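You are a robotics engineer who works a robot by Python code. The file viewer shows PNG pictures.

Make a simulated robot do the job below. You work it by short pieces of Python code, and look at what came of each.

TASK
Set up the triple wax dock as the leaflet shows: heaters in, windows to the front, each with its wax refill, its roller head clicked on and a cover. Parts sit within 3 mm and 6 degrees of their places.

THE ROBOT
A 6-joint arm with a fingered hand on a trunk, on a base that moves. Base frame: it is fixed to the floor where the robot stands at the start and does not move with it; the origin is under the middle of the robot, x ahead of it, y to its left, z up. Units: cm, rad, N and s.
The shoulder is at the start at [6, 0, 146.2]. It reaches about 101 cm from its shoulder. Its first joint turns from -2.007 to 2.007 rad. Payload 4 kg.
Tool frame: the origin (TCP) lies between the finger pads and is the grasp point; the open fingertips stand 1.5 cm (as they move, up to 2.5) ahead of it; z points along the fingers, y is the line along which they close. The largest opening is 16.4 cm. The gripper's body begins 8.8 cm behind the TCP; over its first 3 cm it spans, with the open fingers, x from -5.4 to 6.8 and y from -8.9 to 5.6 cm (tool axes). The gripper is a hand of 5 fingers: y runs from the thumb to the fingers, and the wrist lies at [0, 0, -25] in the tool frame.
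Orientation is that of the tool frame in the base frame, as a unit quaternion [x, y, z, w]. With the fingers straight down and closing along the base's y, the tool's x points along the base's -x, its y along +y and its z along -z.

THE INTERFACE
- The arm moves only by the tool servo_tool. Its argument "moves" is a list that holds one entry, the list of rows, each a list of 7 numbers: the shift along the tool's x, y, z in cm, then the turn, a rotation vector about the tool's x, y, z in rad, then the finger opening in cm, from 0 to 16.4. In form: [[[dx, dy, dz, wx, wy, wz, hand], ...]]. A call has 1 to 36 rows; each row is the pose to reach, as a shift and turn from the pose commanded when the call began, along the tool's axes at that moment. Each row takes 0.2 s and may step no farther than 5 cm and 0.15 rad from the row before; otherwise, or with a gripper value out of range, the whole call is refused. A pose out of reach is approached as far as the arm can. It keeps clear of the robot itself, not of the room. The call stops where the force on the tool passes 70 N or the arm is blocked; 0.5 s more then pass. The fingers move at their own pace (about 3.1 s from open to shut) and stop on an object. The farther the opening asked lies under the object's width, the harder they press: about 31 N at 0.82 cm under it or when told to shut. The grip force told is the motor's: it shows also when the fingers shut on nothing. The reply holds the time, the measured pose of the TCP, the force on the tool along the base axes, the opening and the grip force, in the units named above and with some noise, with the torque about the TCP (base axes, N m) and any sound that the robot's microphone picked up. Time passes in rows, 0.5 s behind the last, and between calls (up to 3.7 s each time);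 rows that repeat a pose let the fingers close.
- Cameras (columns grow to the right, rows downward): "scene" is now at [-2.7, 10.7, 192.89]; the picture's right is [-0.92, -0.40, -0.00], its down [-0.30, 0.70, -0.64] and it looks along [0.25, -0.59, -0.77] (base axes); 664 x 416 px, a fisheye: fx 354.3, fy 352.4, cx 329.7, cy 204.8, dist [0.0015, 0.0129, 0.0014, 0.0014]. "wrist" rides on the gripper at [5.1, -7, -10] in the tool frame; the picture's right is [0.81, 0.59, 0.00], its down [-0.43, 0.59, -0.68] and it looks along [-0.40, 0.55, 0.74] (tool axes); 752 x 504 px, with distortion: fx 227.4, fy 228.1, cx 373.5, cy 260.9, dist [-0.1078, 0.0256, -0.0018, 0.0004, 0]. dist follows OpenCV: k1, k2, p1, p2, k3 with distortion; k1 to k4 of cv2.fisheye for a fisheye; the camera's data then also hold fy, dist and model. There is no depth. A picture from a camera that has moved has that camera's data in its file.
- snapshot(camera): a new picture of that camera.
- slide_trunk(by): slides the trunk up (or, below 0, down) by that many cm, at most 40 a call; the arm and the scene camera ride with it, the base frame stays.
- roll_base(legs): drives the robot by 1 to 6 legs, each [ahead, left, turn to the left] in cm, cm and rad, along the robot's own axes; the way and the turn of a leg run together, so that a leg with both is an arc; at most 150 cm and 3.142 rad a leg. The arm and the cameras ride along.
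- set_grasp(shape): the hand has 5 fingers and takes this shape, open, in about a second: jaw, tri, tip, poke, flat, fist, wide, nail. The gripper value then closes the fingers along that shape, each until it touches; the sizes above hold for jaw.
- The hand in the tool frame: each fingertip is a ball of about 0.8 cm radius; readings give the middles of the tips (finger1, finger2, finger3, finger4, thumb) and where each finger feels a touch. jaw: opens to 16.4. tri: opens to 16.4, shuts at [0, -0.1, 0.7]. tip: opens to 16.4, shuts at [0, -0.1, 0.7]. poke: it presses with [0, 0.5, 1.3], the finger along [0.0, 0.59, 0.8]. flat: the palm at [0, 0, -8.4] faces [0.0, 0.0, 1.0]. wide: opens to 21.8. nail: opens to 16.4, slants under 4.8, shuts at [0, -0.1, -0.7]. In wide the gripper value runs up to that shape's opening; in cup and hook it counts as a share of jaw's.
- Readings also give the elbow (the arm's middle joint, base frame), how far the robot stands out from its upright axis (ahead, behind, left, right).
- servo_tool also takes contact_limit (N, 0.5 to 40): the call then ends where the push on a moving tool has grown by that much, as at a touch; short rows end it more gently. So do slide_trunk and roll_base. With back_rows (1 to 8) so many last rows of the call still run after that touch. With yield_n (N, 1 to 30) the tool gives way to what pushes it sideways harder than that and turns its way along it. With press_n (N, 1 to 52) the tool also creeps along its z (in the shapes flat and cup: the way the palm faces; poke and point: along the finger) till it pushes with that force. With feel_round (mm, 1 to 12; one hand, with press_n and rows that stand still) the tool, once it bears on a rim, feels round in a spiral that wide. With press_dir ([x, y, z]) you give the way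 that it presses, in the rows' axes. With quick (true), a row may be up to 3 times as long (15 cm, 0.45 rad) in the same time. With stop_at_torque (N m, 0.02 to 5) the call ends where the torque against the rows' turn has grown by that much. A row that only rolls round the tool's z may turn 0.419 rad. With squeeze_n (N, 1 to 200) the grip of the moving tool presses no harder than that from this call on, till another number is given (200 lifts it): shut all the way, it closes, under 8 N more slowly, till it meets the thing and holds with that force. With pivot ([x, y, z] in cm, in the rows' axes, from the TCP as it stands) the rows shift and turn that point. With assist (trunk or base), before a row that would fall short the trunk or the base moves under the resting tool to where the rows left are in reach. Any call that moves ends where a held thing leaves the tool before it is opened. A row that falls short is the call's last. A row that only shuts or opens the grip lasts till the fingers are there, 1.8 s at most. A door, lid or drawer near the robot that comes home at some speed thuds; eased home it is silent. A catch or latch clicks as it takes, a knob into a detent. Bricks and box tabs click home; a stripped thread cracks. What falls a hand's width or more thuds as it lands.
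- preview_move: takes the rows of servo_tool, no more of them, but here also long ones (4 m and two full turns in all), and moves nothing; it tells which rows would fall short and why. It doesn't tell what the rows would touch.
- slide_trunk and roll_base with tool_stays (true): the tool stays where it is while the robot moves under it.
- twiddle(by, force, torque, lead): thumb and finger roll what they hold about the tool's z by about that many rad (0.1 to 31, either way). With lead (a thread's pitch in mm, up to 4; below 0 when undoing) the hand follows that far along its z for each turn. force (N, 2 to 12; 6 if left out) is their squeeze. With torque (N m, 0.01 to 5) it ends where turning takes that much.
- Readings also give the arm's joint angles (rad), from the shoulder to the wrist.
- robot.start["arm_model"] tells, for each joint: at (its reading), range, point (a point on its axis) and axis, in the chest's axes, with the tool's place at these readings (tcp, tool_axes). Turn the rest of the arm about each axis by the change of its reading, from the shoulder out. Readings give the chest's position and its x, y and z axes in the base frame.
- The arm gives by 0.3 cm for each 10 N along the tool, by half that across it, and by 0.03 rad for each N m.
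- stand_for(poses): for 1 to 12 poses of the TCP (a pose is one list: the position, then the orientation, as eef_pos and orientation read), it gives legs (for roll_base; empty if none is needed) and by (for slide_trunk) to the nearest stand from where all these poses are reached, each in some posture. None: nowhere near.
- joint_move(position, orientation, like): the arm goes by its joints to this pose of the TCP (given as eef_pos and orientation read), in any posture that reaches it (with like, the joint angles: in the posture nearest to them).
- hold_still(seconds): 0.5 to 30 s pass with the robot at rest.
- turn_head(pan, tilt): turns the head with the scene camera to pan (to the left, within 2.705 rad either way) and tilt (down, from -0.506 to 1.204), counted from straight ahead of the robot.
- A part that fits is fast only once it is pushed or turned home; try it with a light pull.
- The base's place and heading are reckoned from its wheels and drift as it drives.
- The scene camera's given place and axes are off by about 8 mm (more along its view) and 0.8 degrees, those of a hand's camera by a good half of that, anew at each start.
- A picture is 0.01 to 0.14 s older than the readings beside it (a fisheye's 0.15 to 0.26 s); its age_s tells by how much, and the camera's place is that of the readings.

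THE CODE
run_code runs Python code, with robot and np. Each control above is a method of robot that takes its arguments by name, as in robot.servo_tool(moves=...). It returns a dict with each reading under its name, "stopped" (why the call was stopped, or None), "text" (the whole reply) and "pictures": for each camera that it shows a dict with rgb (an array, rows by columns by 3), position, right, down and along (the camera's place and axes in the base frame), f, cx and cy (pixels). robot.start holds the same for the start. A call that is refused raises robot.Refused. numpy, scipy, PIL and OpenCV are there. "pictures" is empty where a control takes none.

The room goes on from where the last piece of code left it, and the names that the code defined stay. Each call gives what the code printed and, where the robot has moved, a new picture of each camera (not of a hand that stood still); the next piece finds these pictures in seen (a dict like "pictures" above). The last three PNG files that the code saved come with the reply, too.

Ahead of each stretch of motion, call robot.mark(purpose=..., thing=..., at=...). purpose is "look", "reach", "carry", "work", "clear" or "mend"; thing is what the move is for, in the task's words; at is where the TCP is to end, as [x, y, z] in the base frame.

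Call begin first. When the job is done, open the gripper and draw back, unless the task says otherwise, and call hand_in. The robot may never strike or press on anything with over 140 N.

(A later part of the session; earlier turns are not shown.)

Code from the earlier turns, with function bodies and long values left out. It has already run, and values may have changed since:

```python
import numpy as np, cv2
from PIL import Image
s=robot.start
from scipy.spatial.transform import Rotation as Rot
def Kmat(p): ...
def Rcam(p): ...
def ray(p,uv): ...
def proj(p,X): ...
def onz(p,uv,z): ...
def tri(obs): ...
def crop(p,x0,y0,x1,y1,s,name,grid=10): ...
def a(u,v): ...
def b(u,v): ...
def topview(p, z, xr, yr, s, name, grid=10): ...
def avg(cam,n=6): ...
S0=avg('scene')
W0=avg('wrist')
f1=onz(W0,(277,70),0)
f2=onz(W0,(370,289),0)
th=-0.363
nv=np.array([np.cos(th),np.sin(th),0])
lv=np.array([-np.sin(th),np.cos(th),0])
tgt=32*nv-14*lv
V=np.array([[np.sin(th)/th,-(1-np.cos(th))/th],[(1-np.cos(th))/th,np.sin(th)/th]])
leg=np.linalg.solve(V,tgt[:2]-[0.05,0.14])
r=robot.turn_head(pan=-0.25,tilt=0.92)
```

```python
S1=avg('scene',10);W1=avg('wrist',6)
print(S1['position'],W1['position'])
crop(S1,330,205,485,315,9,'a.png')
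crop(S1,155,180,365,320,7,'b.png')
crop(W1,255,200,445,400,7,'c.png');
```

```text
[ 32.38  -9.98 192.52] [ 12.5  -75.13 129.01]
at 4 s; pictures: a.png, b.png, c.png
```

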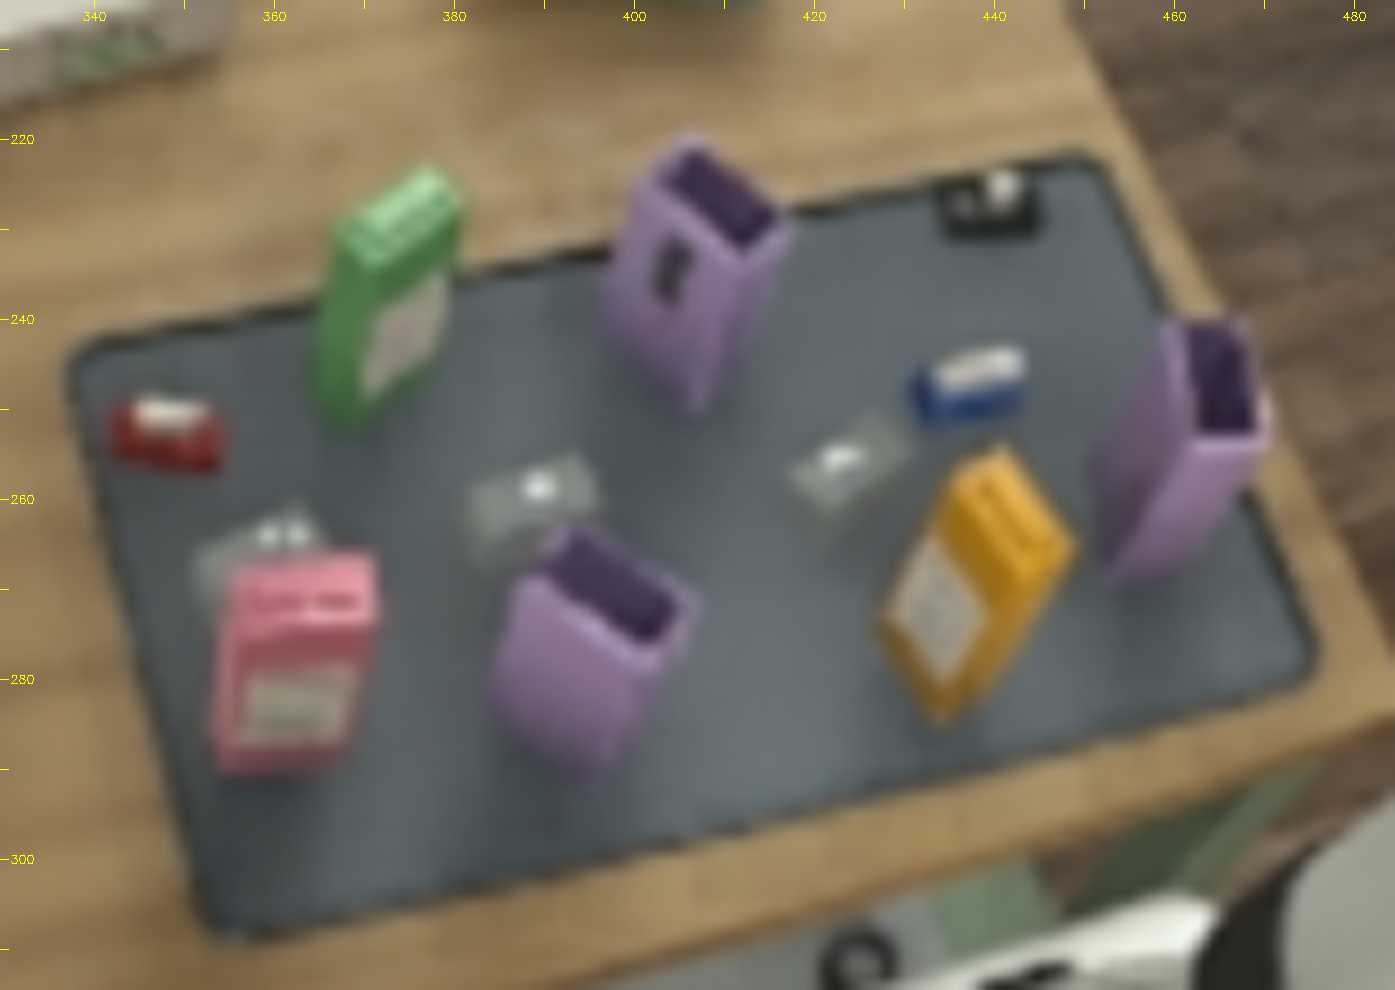

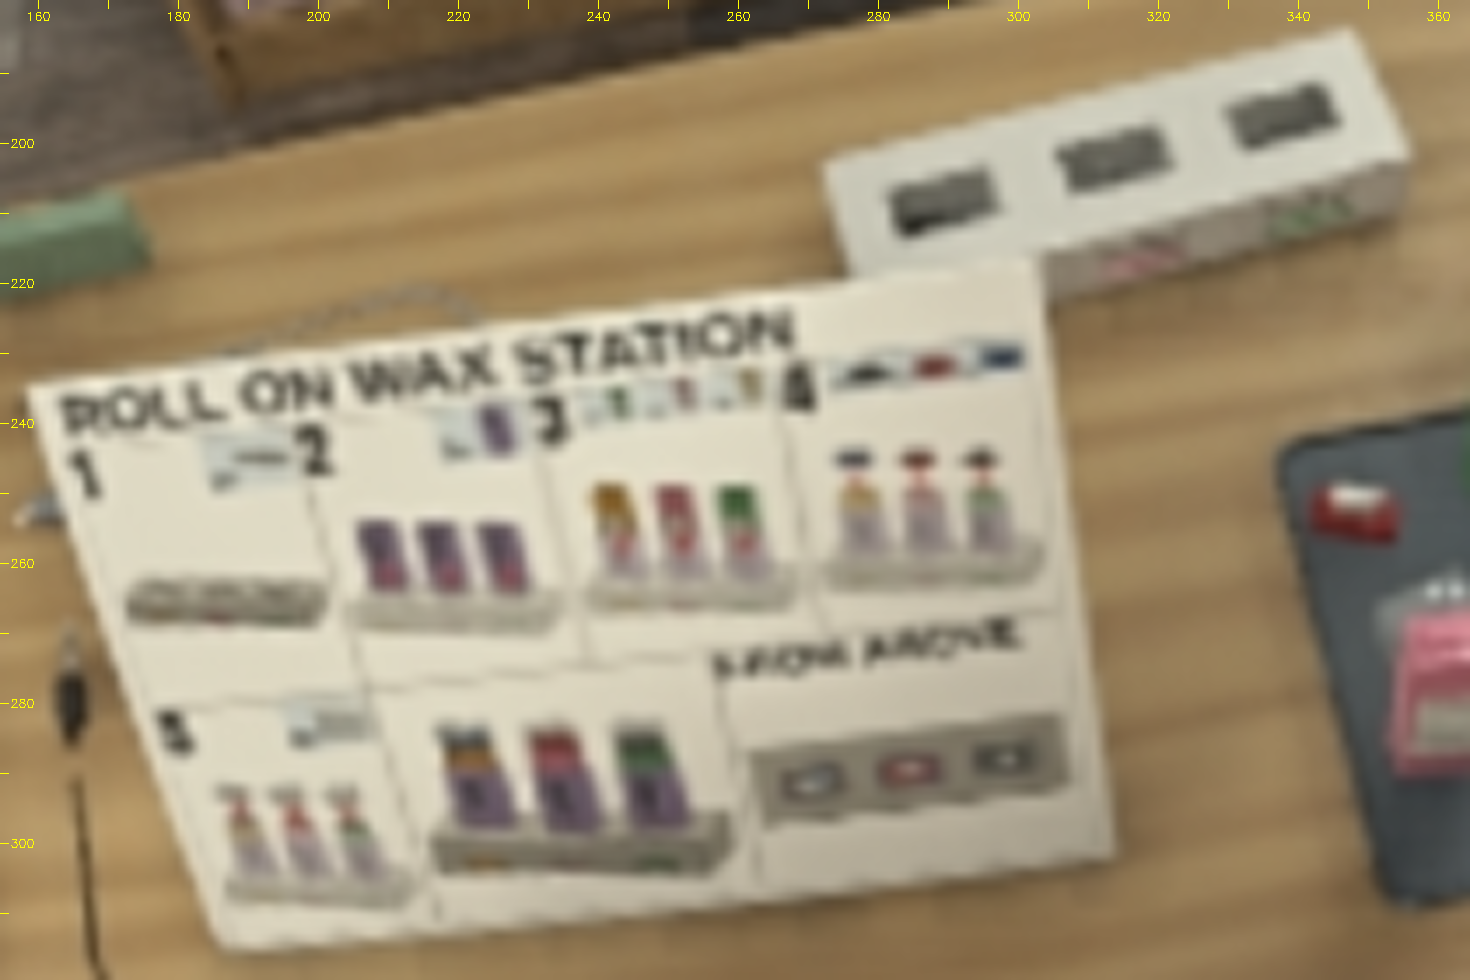

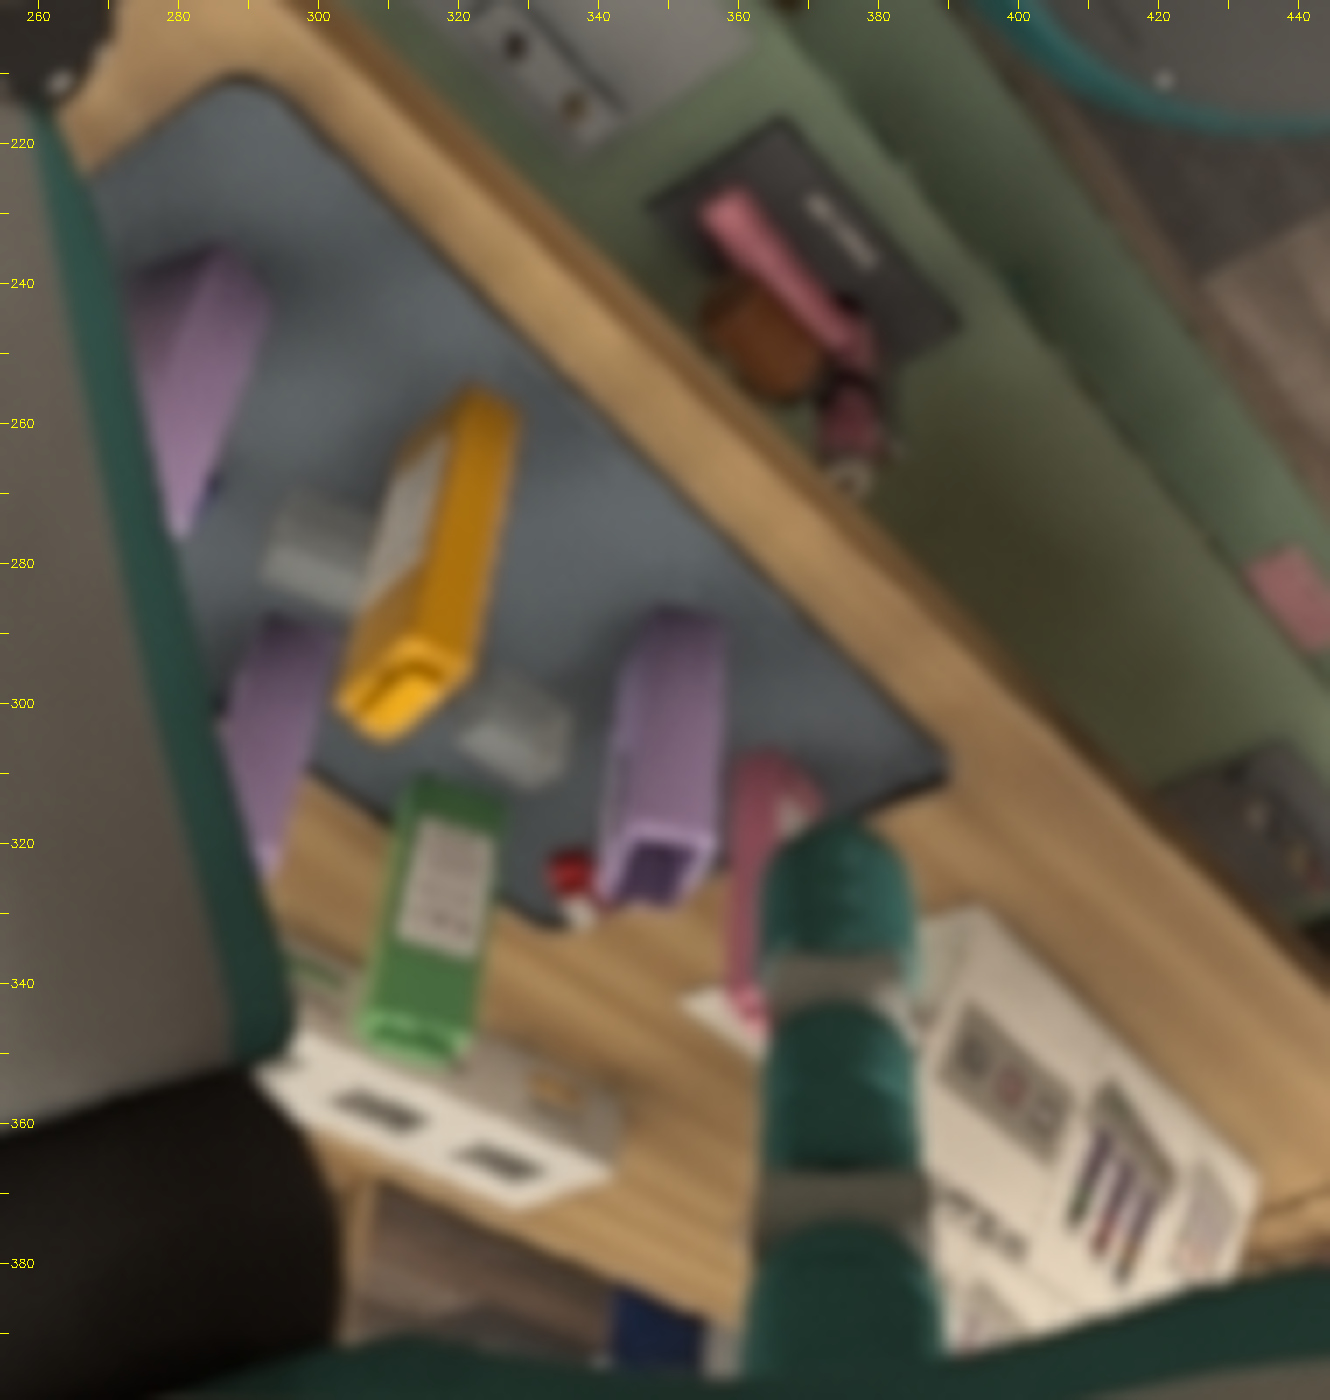

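```python
def A(u,v): return (330+u/9-.5,205+v/9-.5)
def B(u,v): return (155+u/7-.5,180+v/7-.5)
def C(u,v): return (255+u/7-.5,200+v/7-.5)
def b3(u,v): return (u/3-.5,20+v/3-.5)
for n,o in [('orange top',[(S1,A(1003,520)),(W1,C(400,690)),(W0,b3(315,572)),(S0,a(1183,322))]),
 ('hA top',[(S1,A(608,585)),(W1,C(655,870)),(W0,b3(513,740)),(S0,a(1026,425))]),
 ('hB top',[(S1,A(718,195)),(W0,b3(248,679)),(S0,a(1018,273))]),
 ('green top',[(S1,A(398,215)),(W1,C(415,1042)),(W0,b3(388,808)),(S0,a(886,335))]),
 ('slot M',[(S1,B(1113,160)),(W1,C(380,1113)),(W0,b3(443,878)),(S0,a(636,369))]),
 ('slot L',[(S1,B(943,203)),(W1,C(499,1164)),(W0,b3(516,921))]),
 ('slot R',[(S1,B(1283,117)),(W0,b3(360,826)),(S0,a(716,310))]),
 ('dock FR',[(S1,B(1412,157)),(W1,C(252,1075)),(W0,b3(274,801)),(S0,a(797,300))]),
 ('leaf TR',[(S1,B(1036,256)),(W0,(170,387)),(S0,(155,181))]),
 ('leaf BR',[(S1,B(1117,857)),(W1,C(980,905)),(S0,(195,251))]),
 ('mat FL',[(S1,A(205,940)),(W1,C(952,775)),(S0,a(940,668))]),
 ]:
    print(n,*tri(o))
topview(S1,99,(35,105),(-95,-25),16,'a.png',5)
topview(S1,90,(35,105),(-95,-25),16,'b.png',5);
```

```text
orange top [ 52.21 -65.34  99.38] [array([-0.1,  1.5]), array([-1.5,  2.2]), array([-11.1,  -2.3]), array([-0.5,  3. ])]
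hA top [ 58.73 -53.01  98.12] [array([-0.4,  2.8]), array([-1.1,  2.1]), array([-7.2, -1.2]), array([-0.5,  2.2])]
hB top [ 68.4  -66.59  98.22] [array([-0.8,  2.2]), array([-12.9,  -0.7]), array([-0.9,  1.5])]
green top [ 73.8  -56.04  99.26] [array([-0.3,  2.9]), array([-1.1,  0.9]), array([-6.2, -0.1]), array([-1. ,  1.3])]
slot M [ 98.5  -49.36  91.94] [array([-0.5,  2. ]), array([-0.6,  1.3]), array([-3.9, -0.5]), array([-0.5,  1.4])]
slot L [101.6  -40.62  91.5 ] [array([-1.4,  2.3]), array([-0.2,  0.8]), array([-2.8, -0.6])]
slot R [ 95.78 -57.84  92.26] [array([-1. ,  1.8]), array([-6. ,  0.5]), array([-0.2,  1.1])]
dock FR [ 87.13 -60.27  96.07] [array([1.2, 2. ]), array([-3.3, -1.3]), array([7.4, 3.4]), array([-0.5, -1.8])]
leaf TR [ 82.12 -35.74 113.34] [array([-0.7,  2.5]), array([-6.1,  1.8]), array([-0.6,  1.3])]
leaf BR [ 68.97 -29.87  86.84] [array([0.4, 0.6]), array([-1.1,  1. ]), array([0.2, 1. ])]
mat FL [ 59.73 -38.2   87.19] [array([0.9, 1.1]), array([-0.8,  0.3]), array([-0.8,  0.2])]
at 4 s; pictures: a.png, b.png
```

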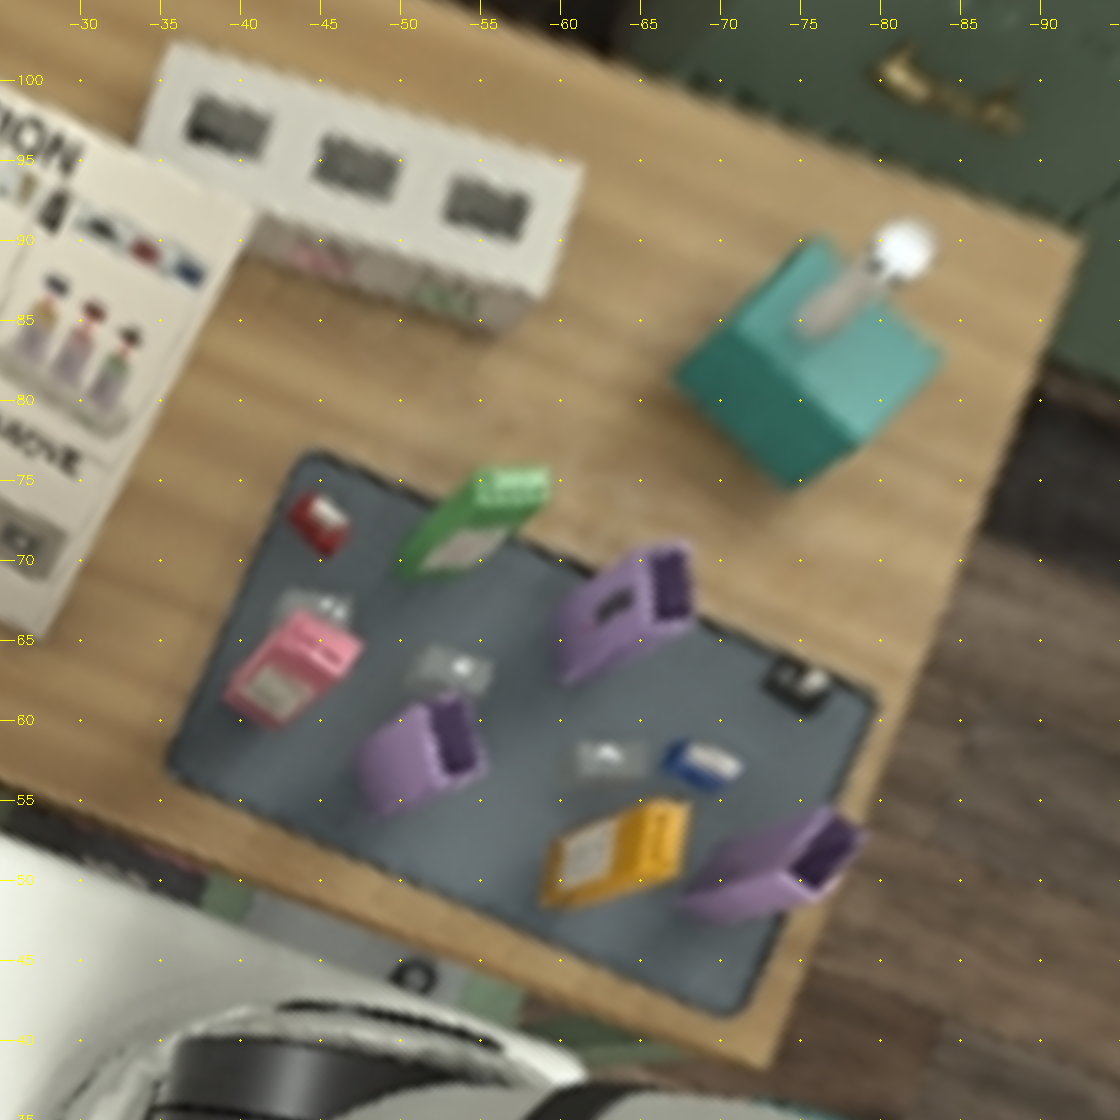

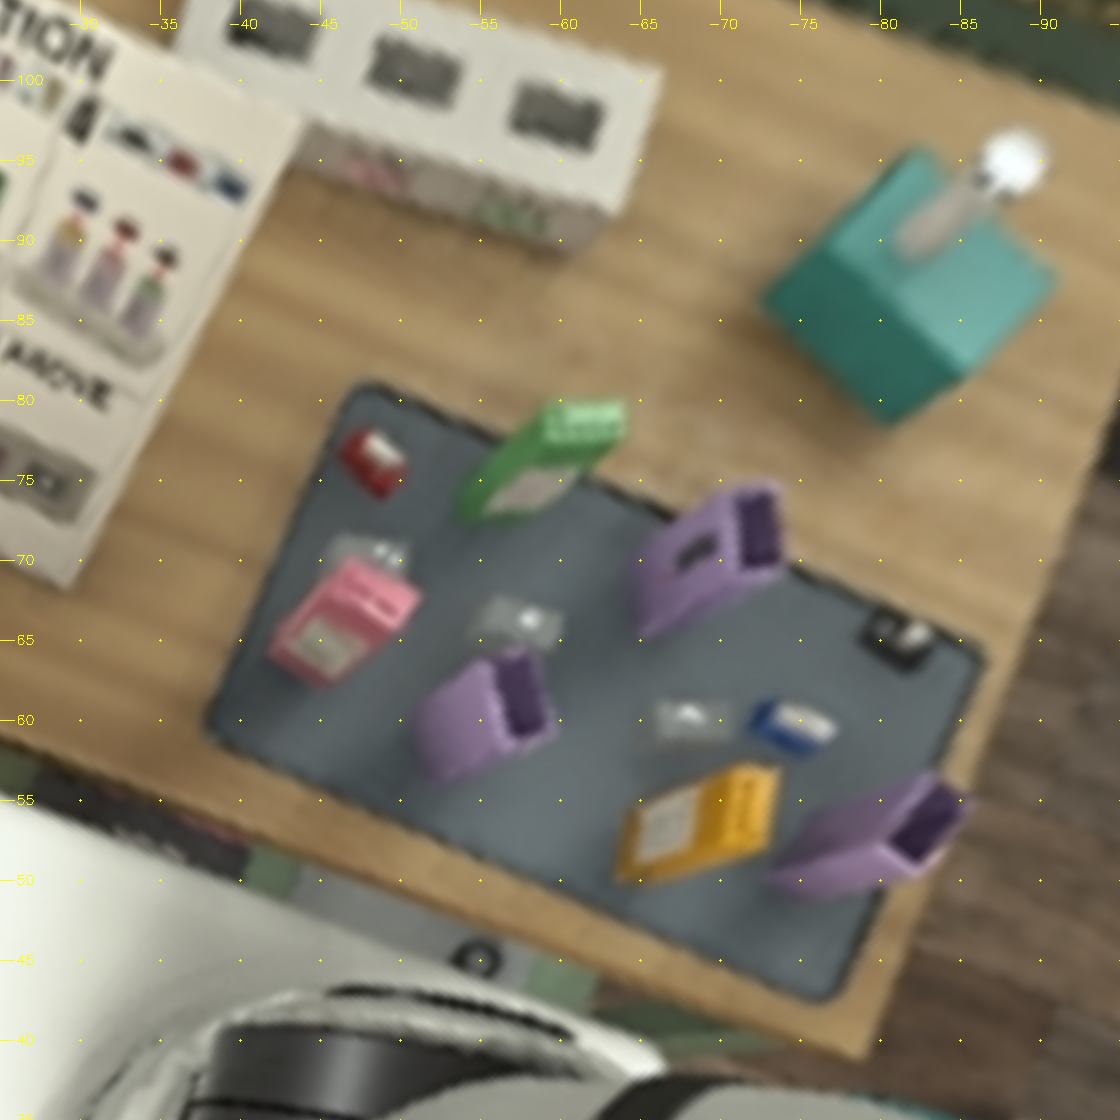

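```python
robot.mark(purpose='reach',thing='first heater',at=[51.8,-76,97])
r=robot.set_grasp(shape='tri'); print(r['text'])
```

```text
time: 4.9
eef_pos: [19.49, -70.48, 119.33]
orientation: [0.183, 0.983, 0.002, -0.002]
force: [1.1, 0.6, 0.3]
wrist_torque: [0.02, -0.01, -0.02]
width: 16.41
finger_force: 0.0
shape: tri
fingertips: [[11.15, -3.65, -1.0], [5.32, 7.33, 0.69], [-5.3, 7.22, 0.66], [-11.13, -3.64, -0.99], [-0.02, -8.97, 0.73]]
joint angles: [1.447, 0.469, 0.0, 2.091, -0.005, 0.581, -3.011]
elbow: [25.98, -45.59, 175.7]
trunk travel left (down, up): [-99.0, 0.0]
robot x, y, heading: [24.39, -24.41, -0.368]
stands out: [30.8, 33.3, 30.8, 54.5]
chest position: [24.65, -24.84, 146.25]
chest axes: [[0.9335, -0.3585, 0.0001], [0.3585, 0.9335, 0.0009], [-0.0004, -0.0008, 1.0]]
head pan, tilt: [-0.25, 0.92]
at 5 s; pictures: scene, wrist
```

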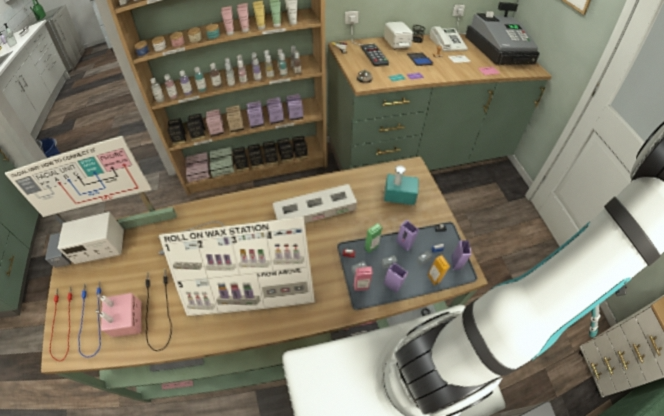

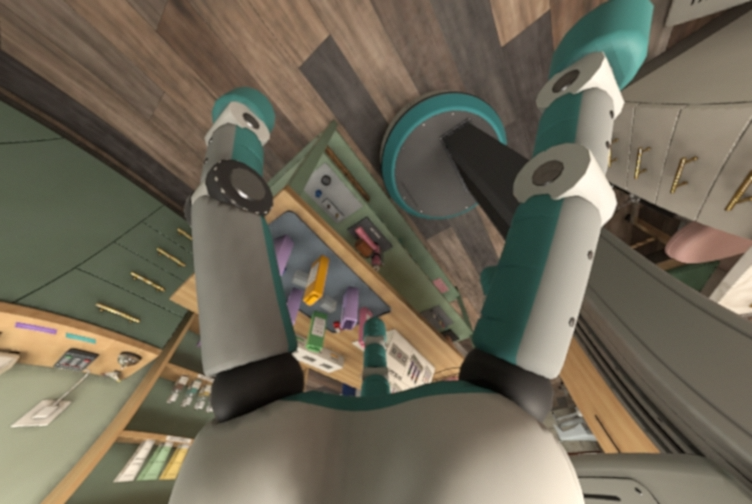

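```python
def RT(r): return Rot.from_quat(r['orientation']).as_matrix(), np.array(r['eef_pos'],float)
def camtool(r,p):
    R,t=RT(r); return R.T@(p['position']-t), Rot.from_matrix(R.T@Rcam(p)).as_rotvec()
np.set_printoptions(precision=3)
print(camtool(s,s['pictures']['wrist']))
print(camtool(r,seen['wrist']),seen['wrist']['position'],seen['scene']['position'])
print(camtool(r,W1))
print(r['orientation'],r['eef_pos'])
for i in range(3):
    q=robot.snapshot(camera='wrist'); print(q['taken'],q['pictures']['wrist']['position'],q['pictures']['wrist']['along'])
print([m for m in dir(robot) if not m.startswith('_')])
print(robot.preview_move(moves=[[[0,0,0,0,0,0,16.4]]]))
```

```text
(array([ 4.886, -7.08 , -9.96 ]), array([-0.72 , -0.231,  0.598]))
(array([ 4.894, -6.823, -9.679]), array([-0.718, -0.235,  0.596])) [ 12.5  -75.13 129.01] [ 32.38  -9.97 192.52]
(array([ 4.894, -6.823, -9.679]), array([-0.718, -0.235,  0.596]))
[0.183, 0.983, 0.002, -0.002] [19.49, -70.48, 119.33]
 [ 12.5  -75.13 129.01] [ 0.567  0.371 -0.736]
 [ 12.5  -75.13 129.01] [ 0.567  0.371 -0.736]
 [ 12.5  -75.13 129.01] [ 0.567  0.371 -0.736]
['Refused', 'start']
{'stopped': None, 'text': 'every row is in reach\nfingertips at the last pose, as now bent (base frame): [[7.9, -69.6, 120.3], [17.2, -61.5, 118.6], [27.1, -65.3, 118.5], [28.6, -77.6, 120.2], [16.3, -78.6, 118.5]]', 'every row is in reach': '', 'fingertips at the last pose, as now bent (base frame)': [[7.9, -69.6, 120.3], [17.2, -61.5, 118.6], [27.1, -65.3, 118.5], [28.6, -77.6, 120.2], [16.3, -78.6, 118.5]], 'pictures': {}}
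at 5 s; pictures: scene, wrist
```

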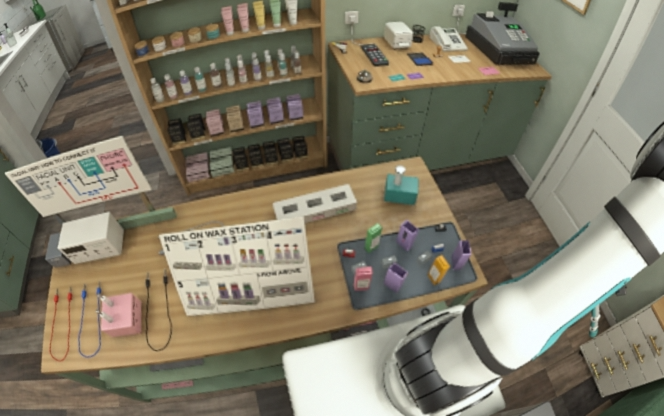

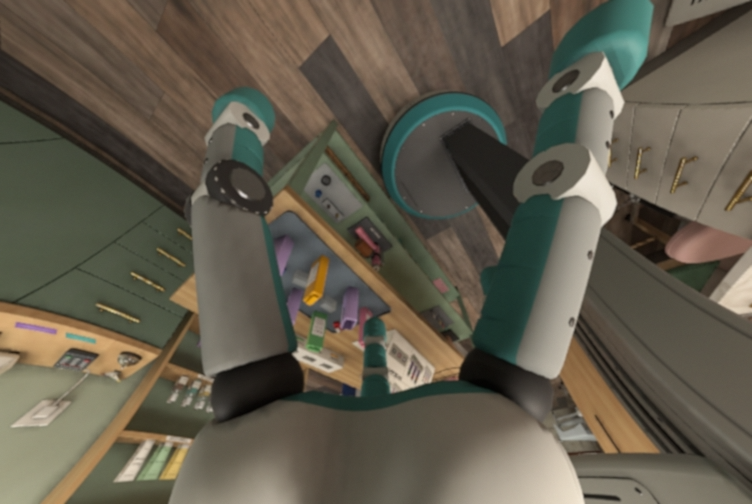

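```python
from scipy.interpolate import CubicSpline, PchipInterpolator
def Rpsi(d):
    p=np.radians(d); return np.array([[-np.sin(p),np.cos(p),0],[np.cos(p),np.sin(p),0],[0,0,-1.]]).T
def psi_of(R): return np.degrees(np.arctan2(R[1,1],R[0,1]))
cmd={'p':np.array([19.45,-70.4,119.22]),'R':Rpsi(90-np.degrees(0.368)),'h':16.4}
LOG=[];PICS={}
def mkrows(path):
    R0,p0=cmd['R'],cmd['p']
    return [[float(x) for x in np.r_[R0.T@(p-p0),Rot.from_matrix(R0.T@R).as_rotvec(),h]] for p,R,h in path]
def plan(wps,vmax=4.3,wmax=0.135,hend=None,hfrac=(0,0.8),ramp=2.0,round_=2.0):
    # wps: list of (pos, R); smooth path from the commanded pose through them, corners rounded
    P=[cmd['p']]+[np.array(w[0],float) for w in wps]; Rs=[cmd['R']]+[w[1] for w in wps]
    pts=[];ss=[0]
    seg=[]
    for i in range(len(P)-1):
        rv=Rot.from_matrix(Rs[i+1]@Rs[i].T).as_rotvec()
        T=max(np.linalg.norm(P[i+1]-P[i])/vmax,np.linalg.norm(rv)/wmax,1e-3)
        seg.append((T,rv)); ss.append(ss[-1]+T)
    tot=ss[-1]
    def at(s_):
        s_=min(max(s_,0),tot); i=min(np.searchsorted(ss,s_,side='right')-1,len(seg)-1); f=(s_-ss[i])/seg[i][0]
        return P[i]+(P[i+1]-P[i])*f, Rot.from_rotvec(seg[i][1]*f).as_matrix()@Rs[i]
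    n=max(int(np.ceil(tot+ramp*0.75)),2)
    w=np.array([min(1,(k+0.75)/ramp,(n-k-0.25)/ramp) for k in range(n)])
    while tot/w.sum()>1.0:
        n+=1; w=np.array([min(1,(k+0.75)/ramp,(n-k-0.25)/ramp) for k in range(n)])
    sv=np.cumsum(w)/w.sum()*tot
    path=[]
    h0=cmd['h']; h1=h0 if hend is None else hend
    for k,s_ in enumerate(sv):
        d=min(round_/2,s_,tot-s_)
        ps=[at(s_+e*d) for e in np.linspace(-1,1,7)]
        p=np.mean([q[0] for q in ps],0); R=Rot.from_matrix([q[1] for q in ps]).mean().as_matrix()
        f=np.clip(((k+1)/n-hfrac[0])/(hfrac[1]-hfrac[0]),0,1)
        path.append((p,R,h0+(h1-h0)*f))
    return path
def brief(r):
    print({k:r.get(k) for k in('stopped','time','eef_pos','force','wrist_torque','width','finger_force')})
    R,t=RT(r); print(' psi %.2f zaxis'%psi_of(R),R[:,2],' cmd',cmd['p'],'psi %.2f'%psi_of(cmd['R']),'j',r.get('joint angles'))
    for l in r['text'].split('\n'):
        if l.split(':')[0] not in('time','eef_pos','orientation','force','wrist_torque','width','finger_force','shape','joint angles','elbow','trunk travel left (down, up)','robot x, y, heading','stands out','chest position','chest axes','head pan, tilt'): print(' ',l)
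def run(path,quiet=False,**kw):
    r=robot.servo_tool(moves=[mkrows(path)],**kw)
    if r['stopped'] or kw.get('press_n') or kw.get('yield_n'):
        R,t=RT(r); cmd['p']=t; 
        if kw.get('yield_n'): cmd['R']=R
        cmd['h']=path[-1][2]
    else:
        cmd['p'],cmd['R'],cmd['h']=path[-1]
    LOG.append((r,dict(cmd)))
    if not quiet: brief(r)
    return r
def preview(path):
    t=robot.preview_move(moves=[mkrows(path)])['text']; print(len(path),'rows:',t); return t.startswith('every row')
def keep(name,r,n=6,scene=False):
    p=avg('wrist',n); p['r']=r; p['cmd']=dict(cmd); PICS[name]=p
    R,t=RT(r); print(name,'cam in tool (reading)',R.T@(p['position']-t),' (cmd)',cmd['R'].T@(p['position']-cmd['p']))
    if scene: PICS[name+'_s']=avg('scene',n)
    return p
path=plan([((51.8,-76,106),Rpsi(53))],hend=6.0,hfrac=(0,0.5))
if preview(path):
    robot.mark(purpose='reach',thing='first heater',at=[51.8,-76,106])
    r=run(path); p=keep('hC_hover',r)
    crop(p,0,0,752,504,2,'a.png',20)
```

```text
10 rows: every row is in reach
fingertips at the last pose, as now bent (base frame): [[40.8, -72.0, 107.0], [52.0, -66.8, 105.2], [60.5, -73.2, 105.2], [58.5, -85.4, 106.9], [46.4, -83.0, 105.2]]
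{'stopped': None, 'time': 7.4, 'eef_pos': [52.01, -76.01, 105.64], 'force': [-0.5, -0.4, 0.2], 'wrist_torque': [-0.02, -0.01, -0.01], 'width': 5.75, 'finger_force': 0.0}
 psi 52.91 zaxis [-0.002  0.007 -1.   ]  cmd [ 51.8 -76.  106. ] psi 53.00 j [0.792, 0.929, 0.0, 1.703, 0.0, 0.513, -2.082]
  fingertips: [[11.1, -3.63, -0.85], [1.82, 2.66, 0.56], [-1.86, 2.61, 0.57], [-11.12, -3.62, -0.9], [0.03, -3.58, 0.62]]
  joints allow a turn about the tool's z of: [5.061, -0.873]
hC_hover cam in tool (reading) [  5.117  -6.877 -10.031]  (cmd) [ 4.897 -6.795 -9.67 ]
at 7 s; pictures: scene, wrist, a.png
```

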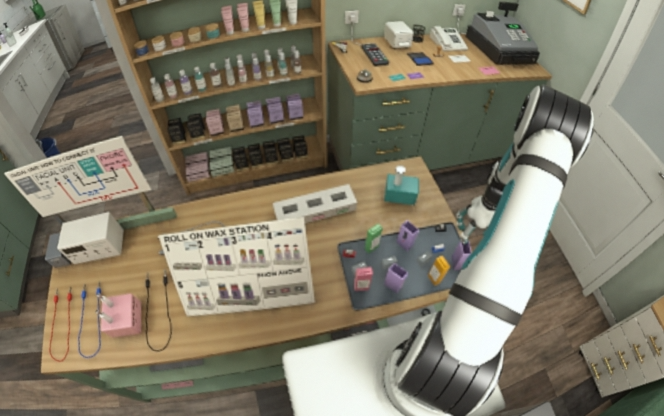

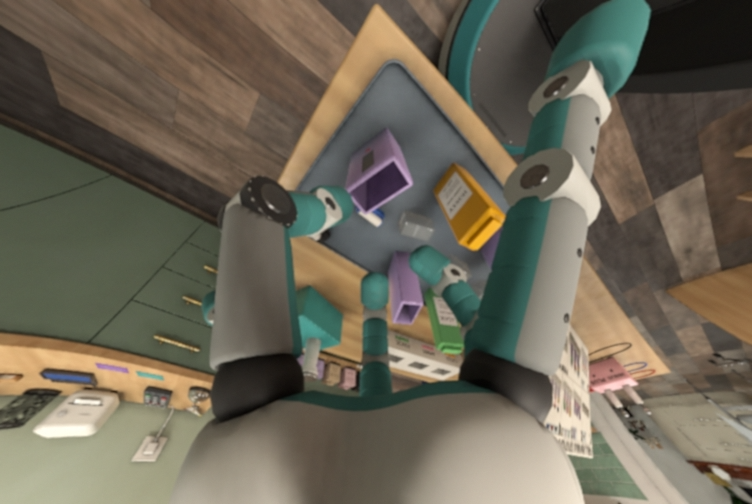

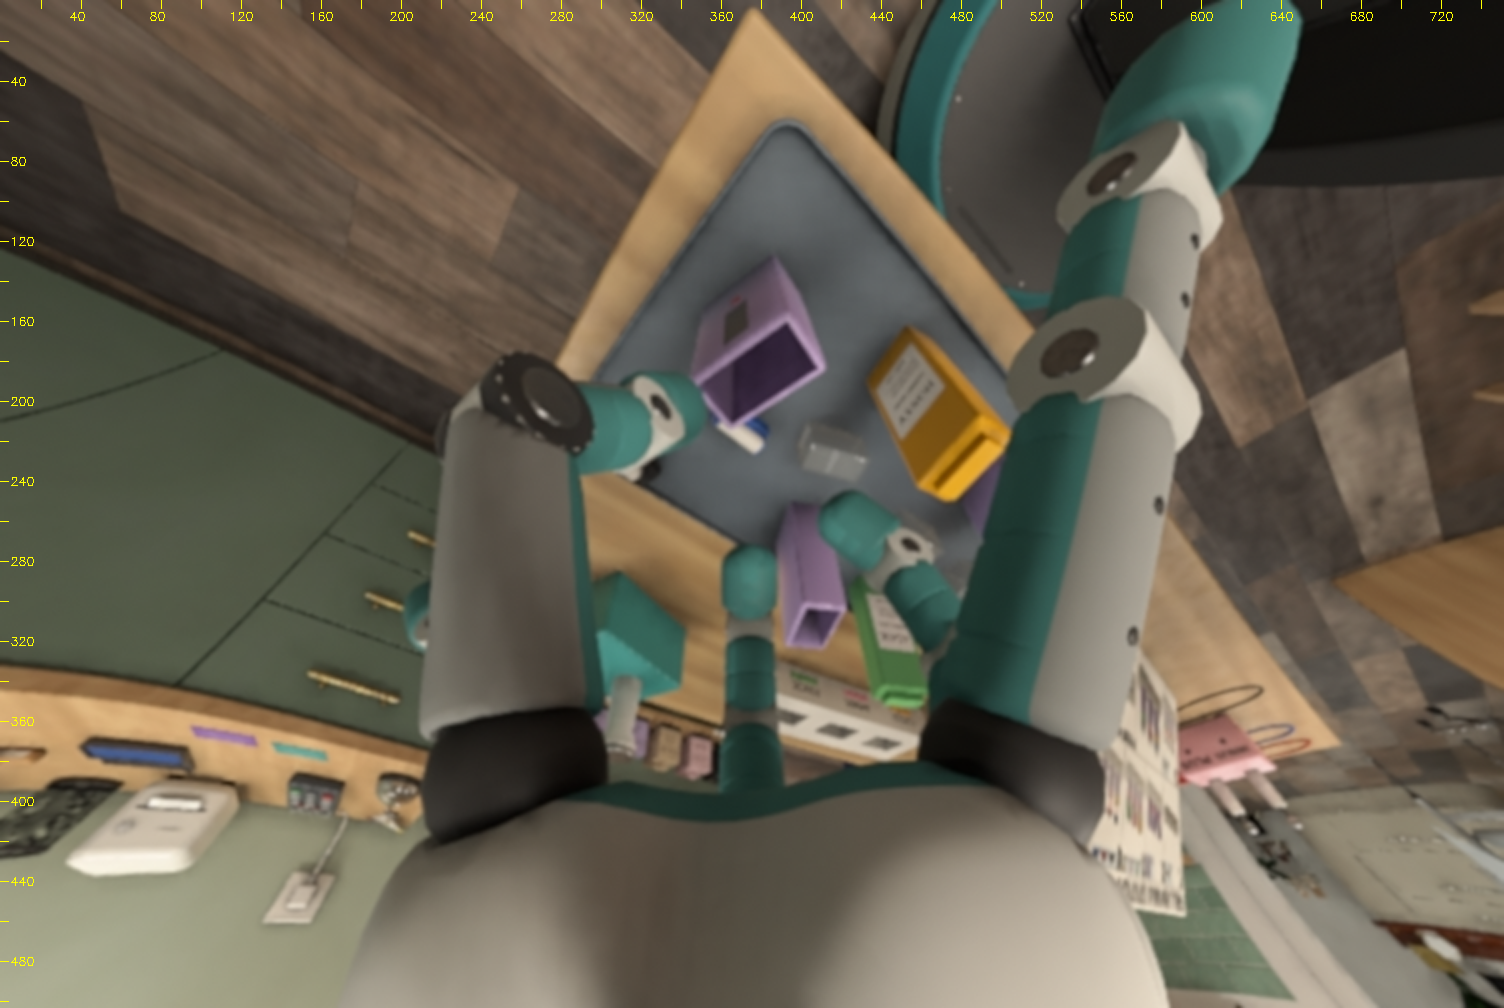

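```python
p=PICS['hC_hover']; R,t=RT(p['r'])
c=crop(p,290,110,520,370,6,None)
for f in p['r']['fingertips']:
    uv=proj(p,t+R@np.array(f)); d=np.linalg.norm(t+R@np.array(f)-p['position'])
    cv2.circle(c,(int((uv[0]-290+.5)*6),int((uv[1]-110+.5)*6)),int(0.8/d*227*6),(255,0,0),1)
Image.fromarray(c).save('a.png')
crop(p,335,118,425,230,12,'b.png');
```

```text
at 7 s; pictures: a.png, b.png
```

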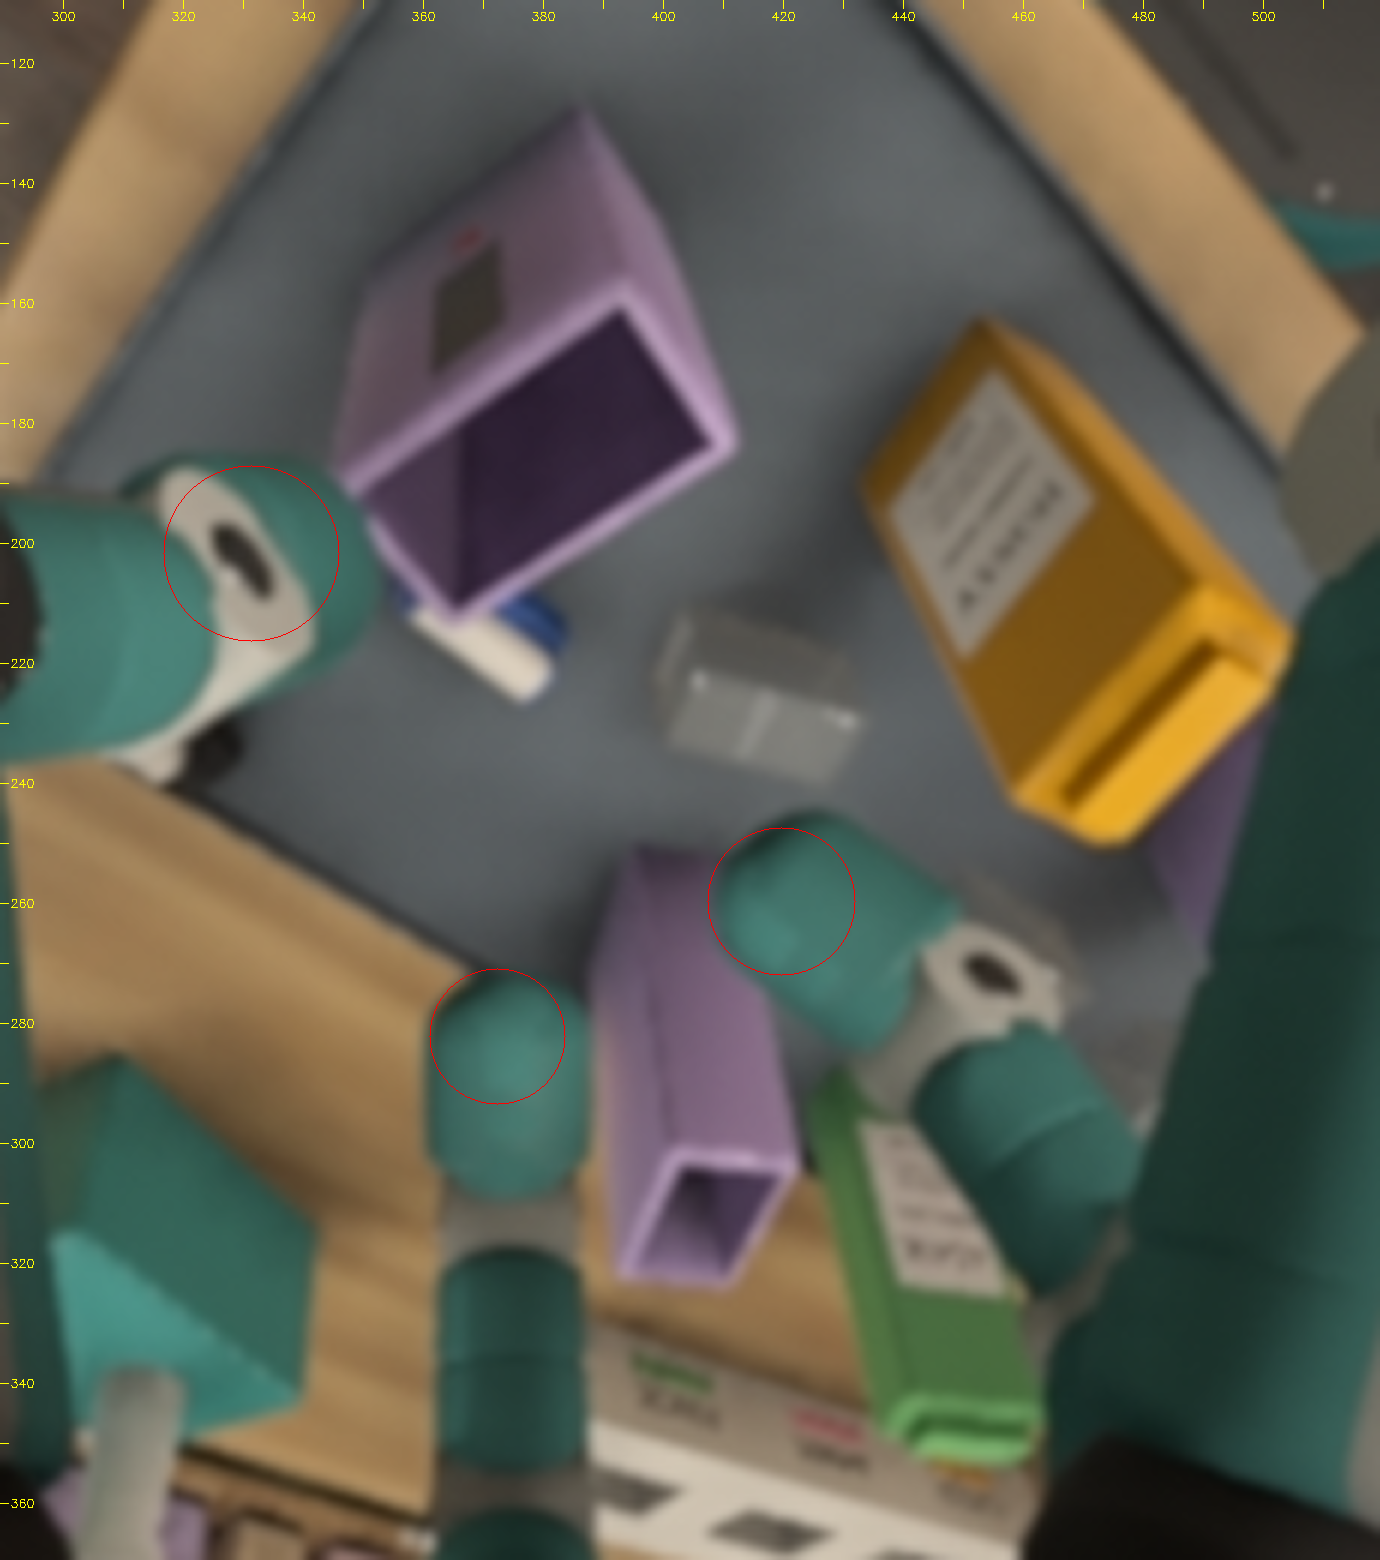

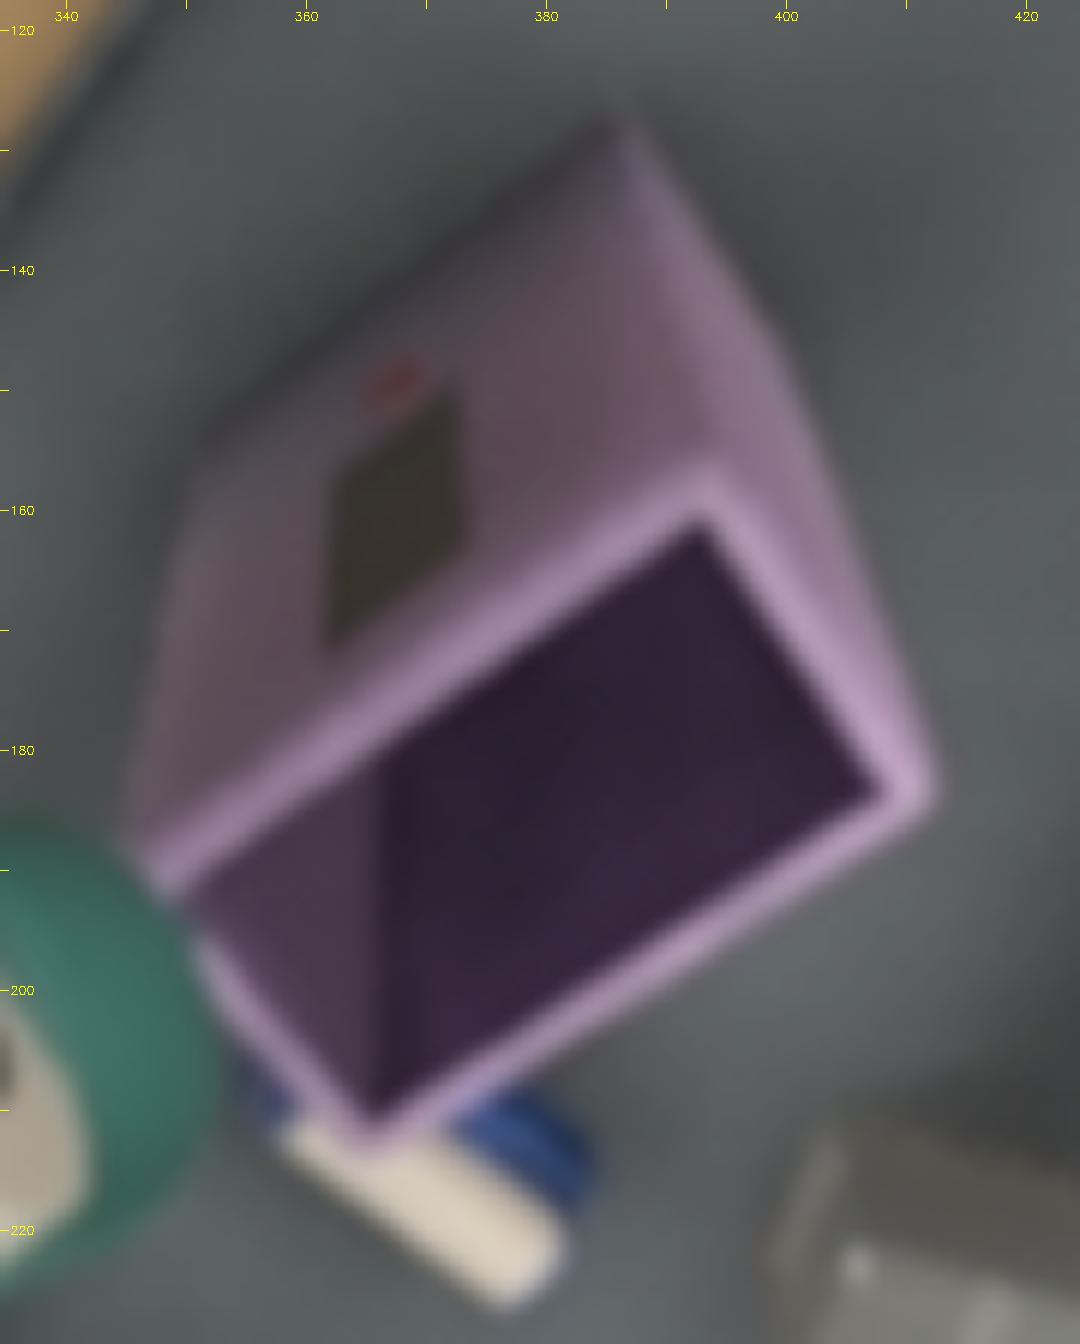

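```python
def D(u,v): return (290+u/6-.5,110+v/6-.5)
def E(u,v): return (335+u/12-.5,118+v/12-.5)
p=PICS['hC_hover']
def rect(P):
    P=np.array(P); c=P.mean(0); e1=(P[1]-P[0]+P[2]-P[3])/2; e2=(P[3]-P[0]+P[2]-P[1])/2
    return c,np.linalg.norm(e1),np.linalg.norm(e2),np.degrees(np.arctan2(e1[1],e1[0])),np.degrees(np.arctan2(e2[1],e2[0]))
for z in(97.5,98.3,99):
    print(z,'hC inner',rect(onz(p,[E(178,905),E(700,512),E(885,795),E(372,1130)],z)))
    print('   outer',onz(p,[E(705,455),E(945,800),E(368,1165)],z).round(2).tolist())
for z in(87,88): print('bottom',onz(p,[E(195,450),E(632,100),E(790,350)],z).round(2).tolist())
print('hB',rect(onz(p,[D(670,1147),D(800,1153),D(730,1287),D(613,1280)],98.3)))
print('orange top',onz(p,[D(1010,800),D(1200,585),D(1298,635)],99).round(2).tolist(),'bottom',onz(p,[D(858,490),D(980,315),D(1050,355)],87.5).round(2).tolist())
print('orange neck',onz(p,[D(1070,815),D(1218,655),D(1272,690),D(1120,845)],100).round(2).tolist())
print('dock',onz(S1,[B(822,162),B(1350,28),B(1412,157)],93).round(2).tolist())
print('slots',onz(S1,[B(943,203),B(1113,160),B(1283,117)],93).round(2).tolist())
print('counter',onz(S1,[(487,287),(421,157),(41,375),(50,264)],87.3).round(2).tolist(),onz(p,(377,3),87.3))
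print('teal',[tri([(p,D(*u)),(S1,v)]) for u,v in [((50,1243),(416,178)),((303,1400),(386,179))]])
crop(S1,375,155,430,215,14,'a.png')
crop(S0,200,115,260,175,14,'b.png');
```

```text
97.5 hC inner (array([ 51.663, -75.524,  97.5  ]), np.float64(4.521103110471994), np.float64(2.3414276069243494), np.float64(143.91707853809058), np.float64(52.85398609144344))
   outer [[48.75, -75.24, 97.5], [50.47, -72.82, 97.5], [54.48, -75.89, 97.5]]
98.3 hC inner (array([ 51.317, -75.654,  98.3  ]), np.float64(4.322045185960298), np.float64(2.2383377838346745), np.float64(143.9170785380904), np.float64(52.85398609144325))
   outer [[48.54, -75.38, 98.3], [50.18, -73.07, 98.3], [54.01, -76.0, 98.3]]
99 hC inner (array([ 51.014, -75.768,  99.   ]), np.float64(4.14786950201256), np.float64(2.1481341886312064), np.float64(143.91707853809044), np.float64(52.853986091443375))
   outer [[48.35, -75.51, 99.0], [49.92, -73.29, 99.0], [53.6, -76.1, 99.0]]
bottom [[53.07, -78.35, 87.0], [48.69, -75.16, 87.0], [50.39, -72.91, 87.0]]
bottom [[52.75, -78.35, 88.0], [48.52, -75.28, 88.0], [50.16, -73.1, 88.0]]
hB (array([ 66.808, -66.737,  98.3  ]), np.float64(2.7989912090513505), np.float64(5.197312215262473), np.float64(100.47245753671467), np.float64(7.195278255033475))
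orange top [[53.96, -66.92, 99.0], [49.76, -66.3, 99.0], [49.99, -64.37, 99.0]] bottom [[54.27, -66.86, 87.5], [49.96, -66.16, 87.5], [50.23, -64.32, 87.5]]
orange neck [[53.33, -66.57, 100.0], [50.25, -66.12, 100.0], [50.49, -64.99, 100.0], [53.61, -65.48, 100.0]]
dock [[106.99, -37.34, 93.0], [98.6, -64.75, 93.0], [89.84, -62.09, 93.0]]
slots [[101.14, -41.08, 93.0], [98.47, -49.59, 93.0], [95.75, -58.27, 93.0]]
counter [[37.85, -79.47, 87.3], [96.29, -103.12, 87.3], [94.77, 69.85, 87.3], [139.14, 55.36, 87.3]] [ 39.446 -79.298  87.3  ]
teal [(array([ 82.501, -83.229,  94.655]), [array([-13.8,  11.7]), array([-2.5,  8. ])]), (array([ 88.523, -73.849,  95.038]), [array([-9.8,  9.7]), array([-1.8,  7.2])])]
at 7 s; pictures: a.png, b.png
```

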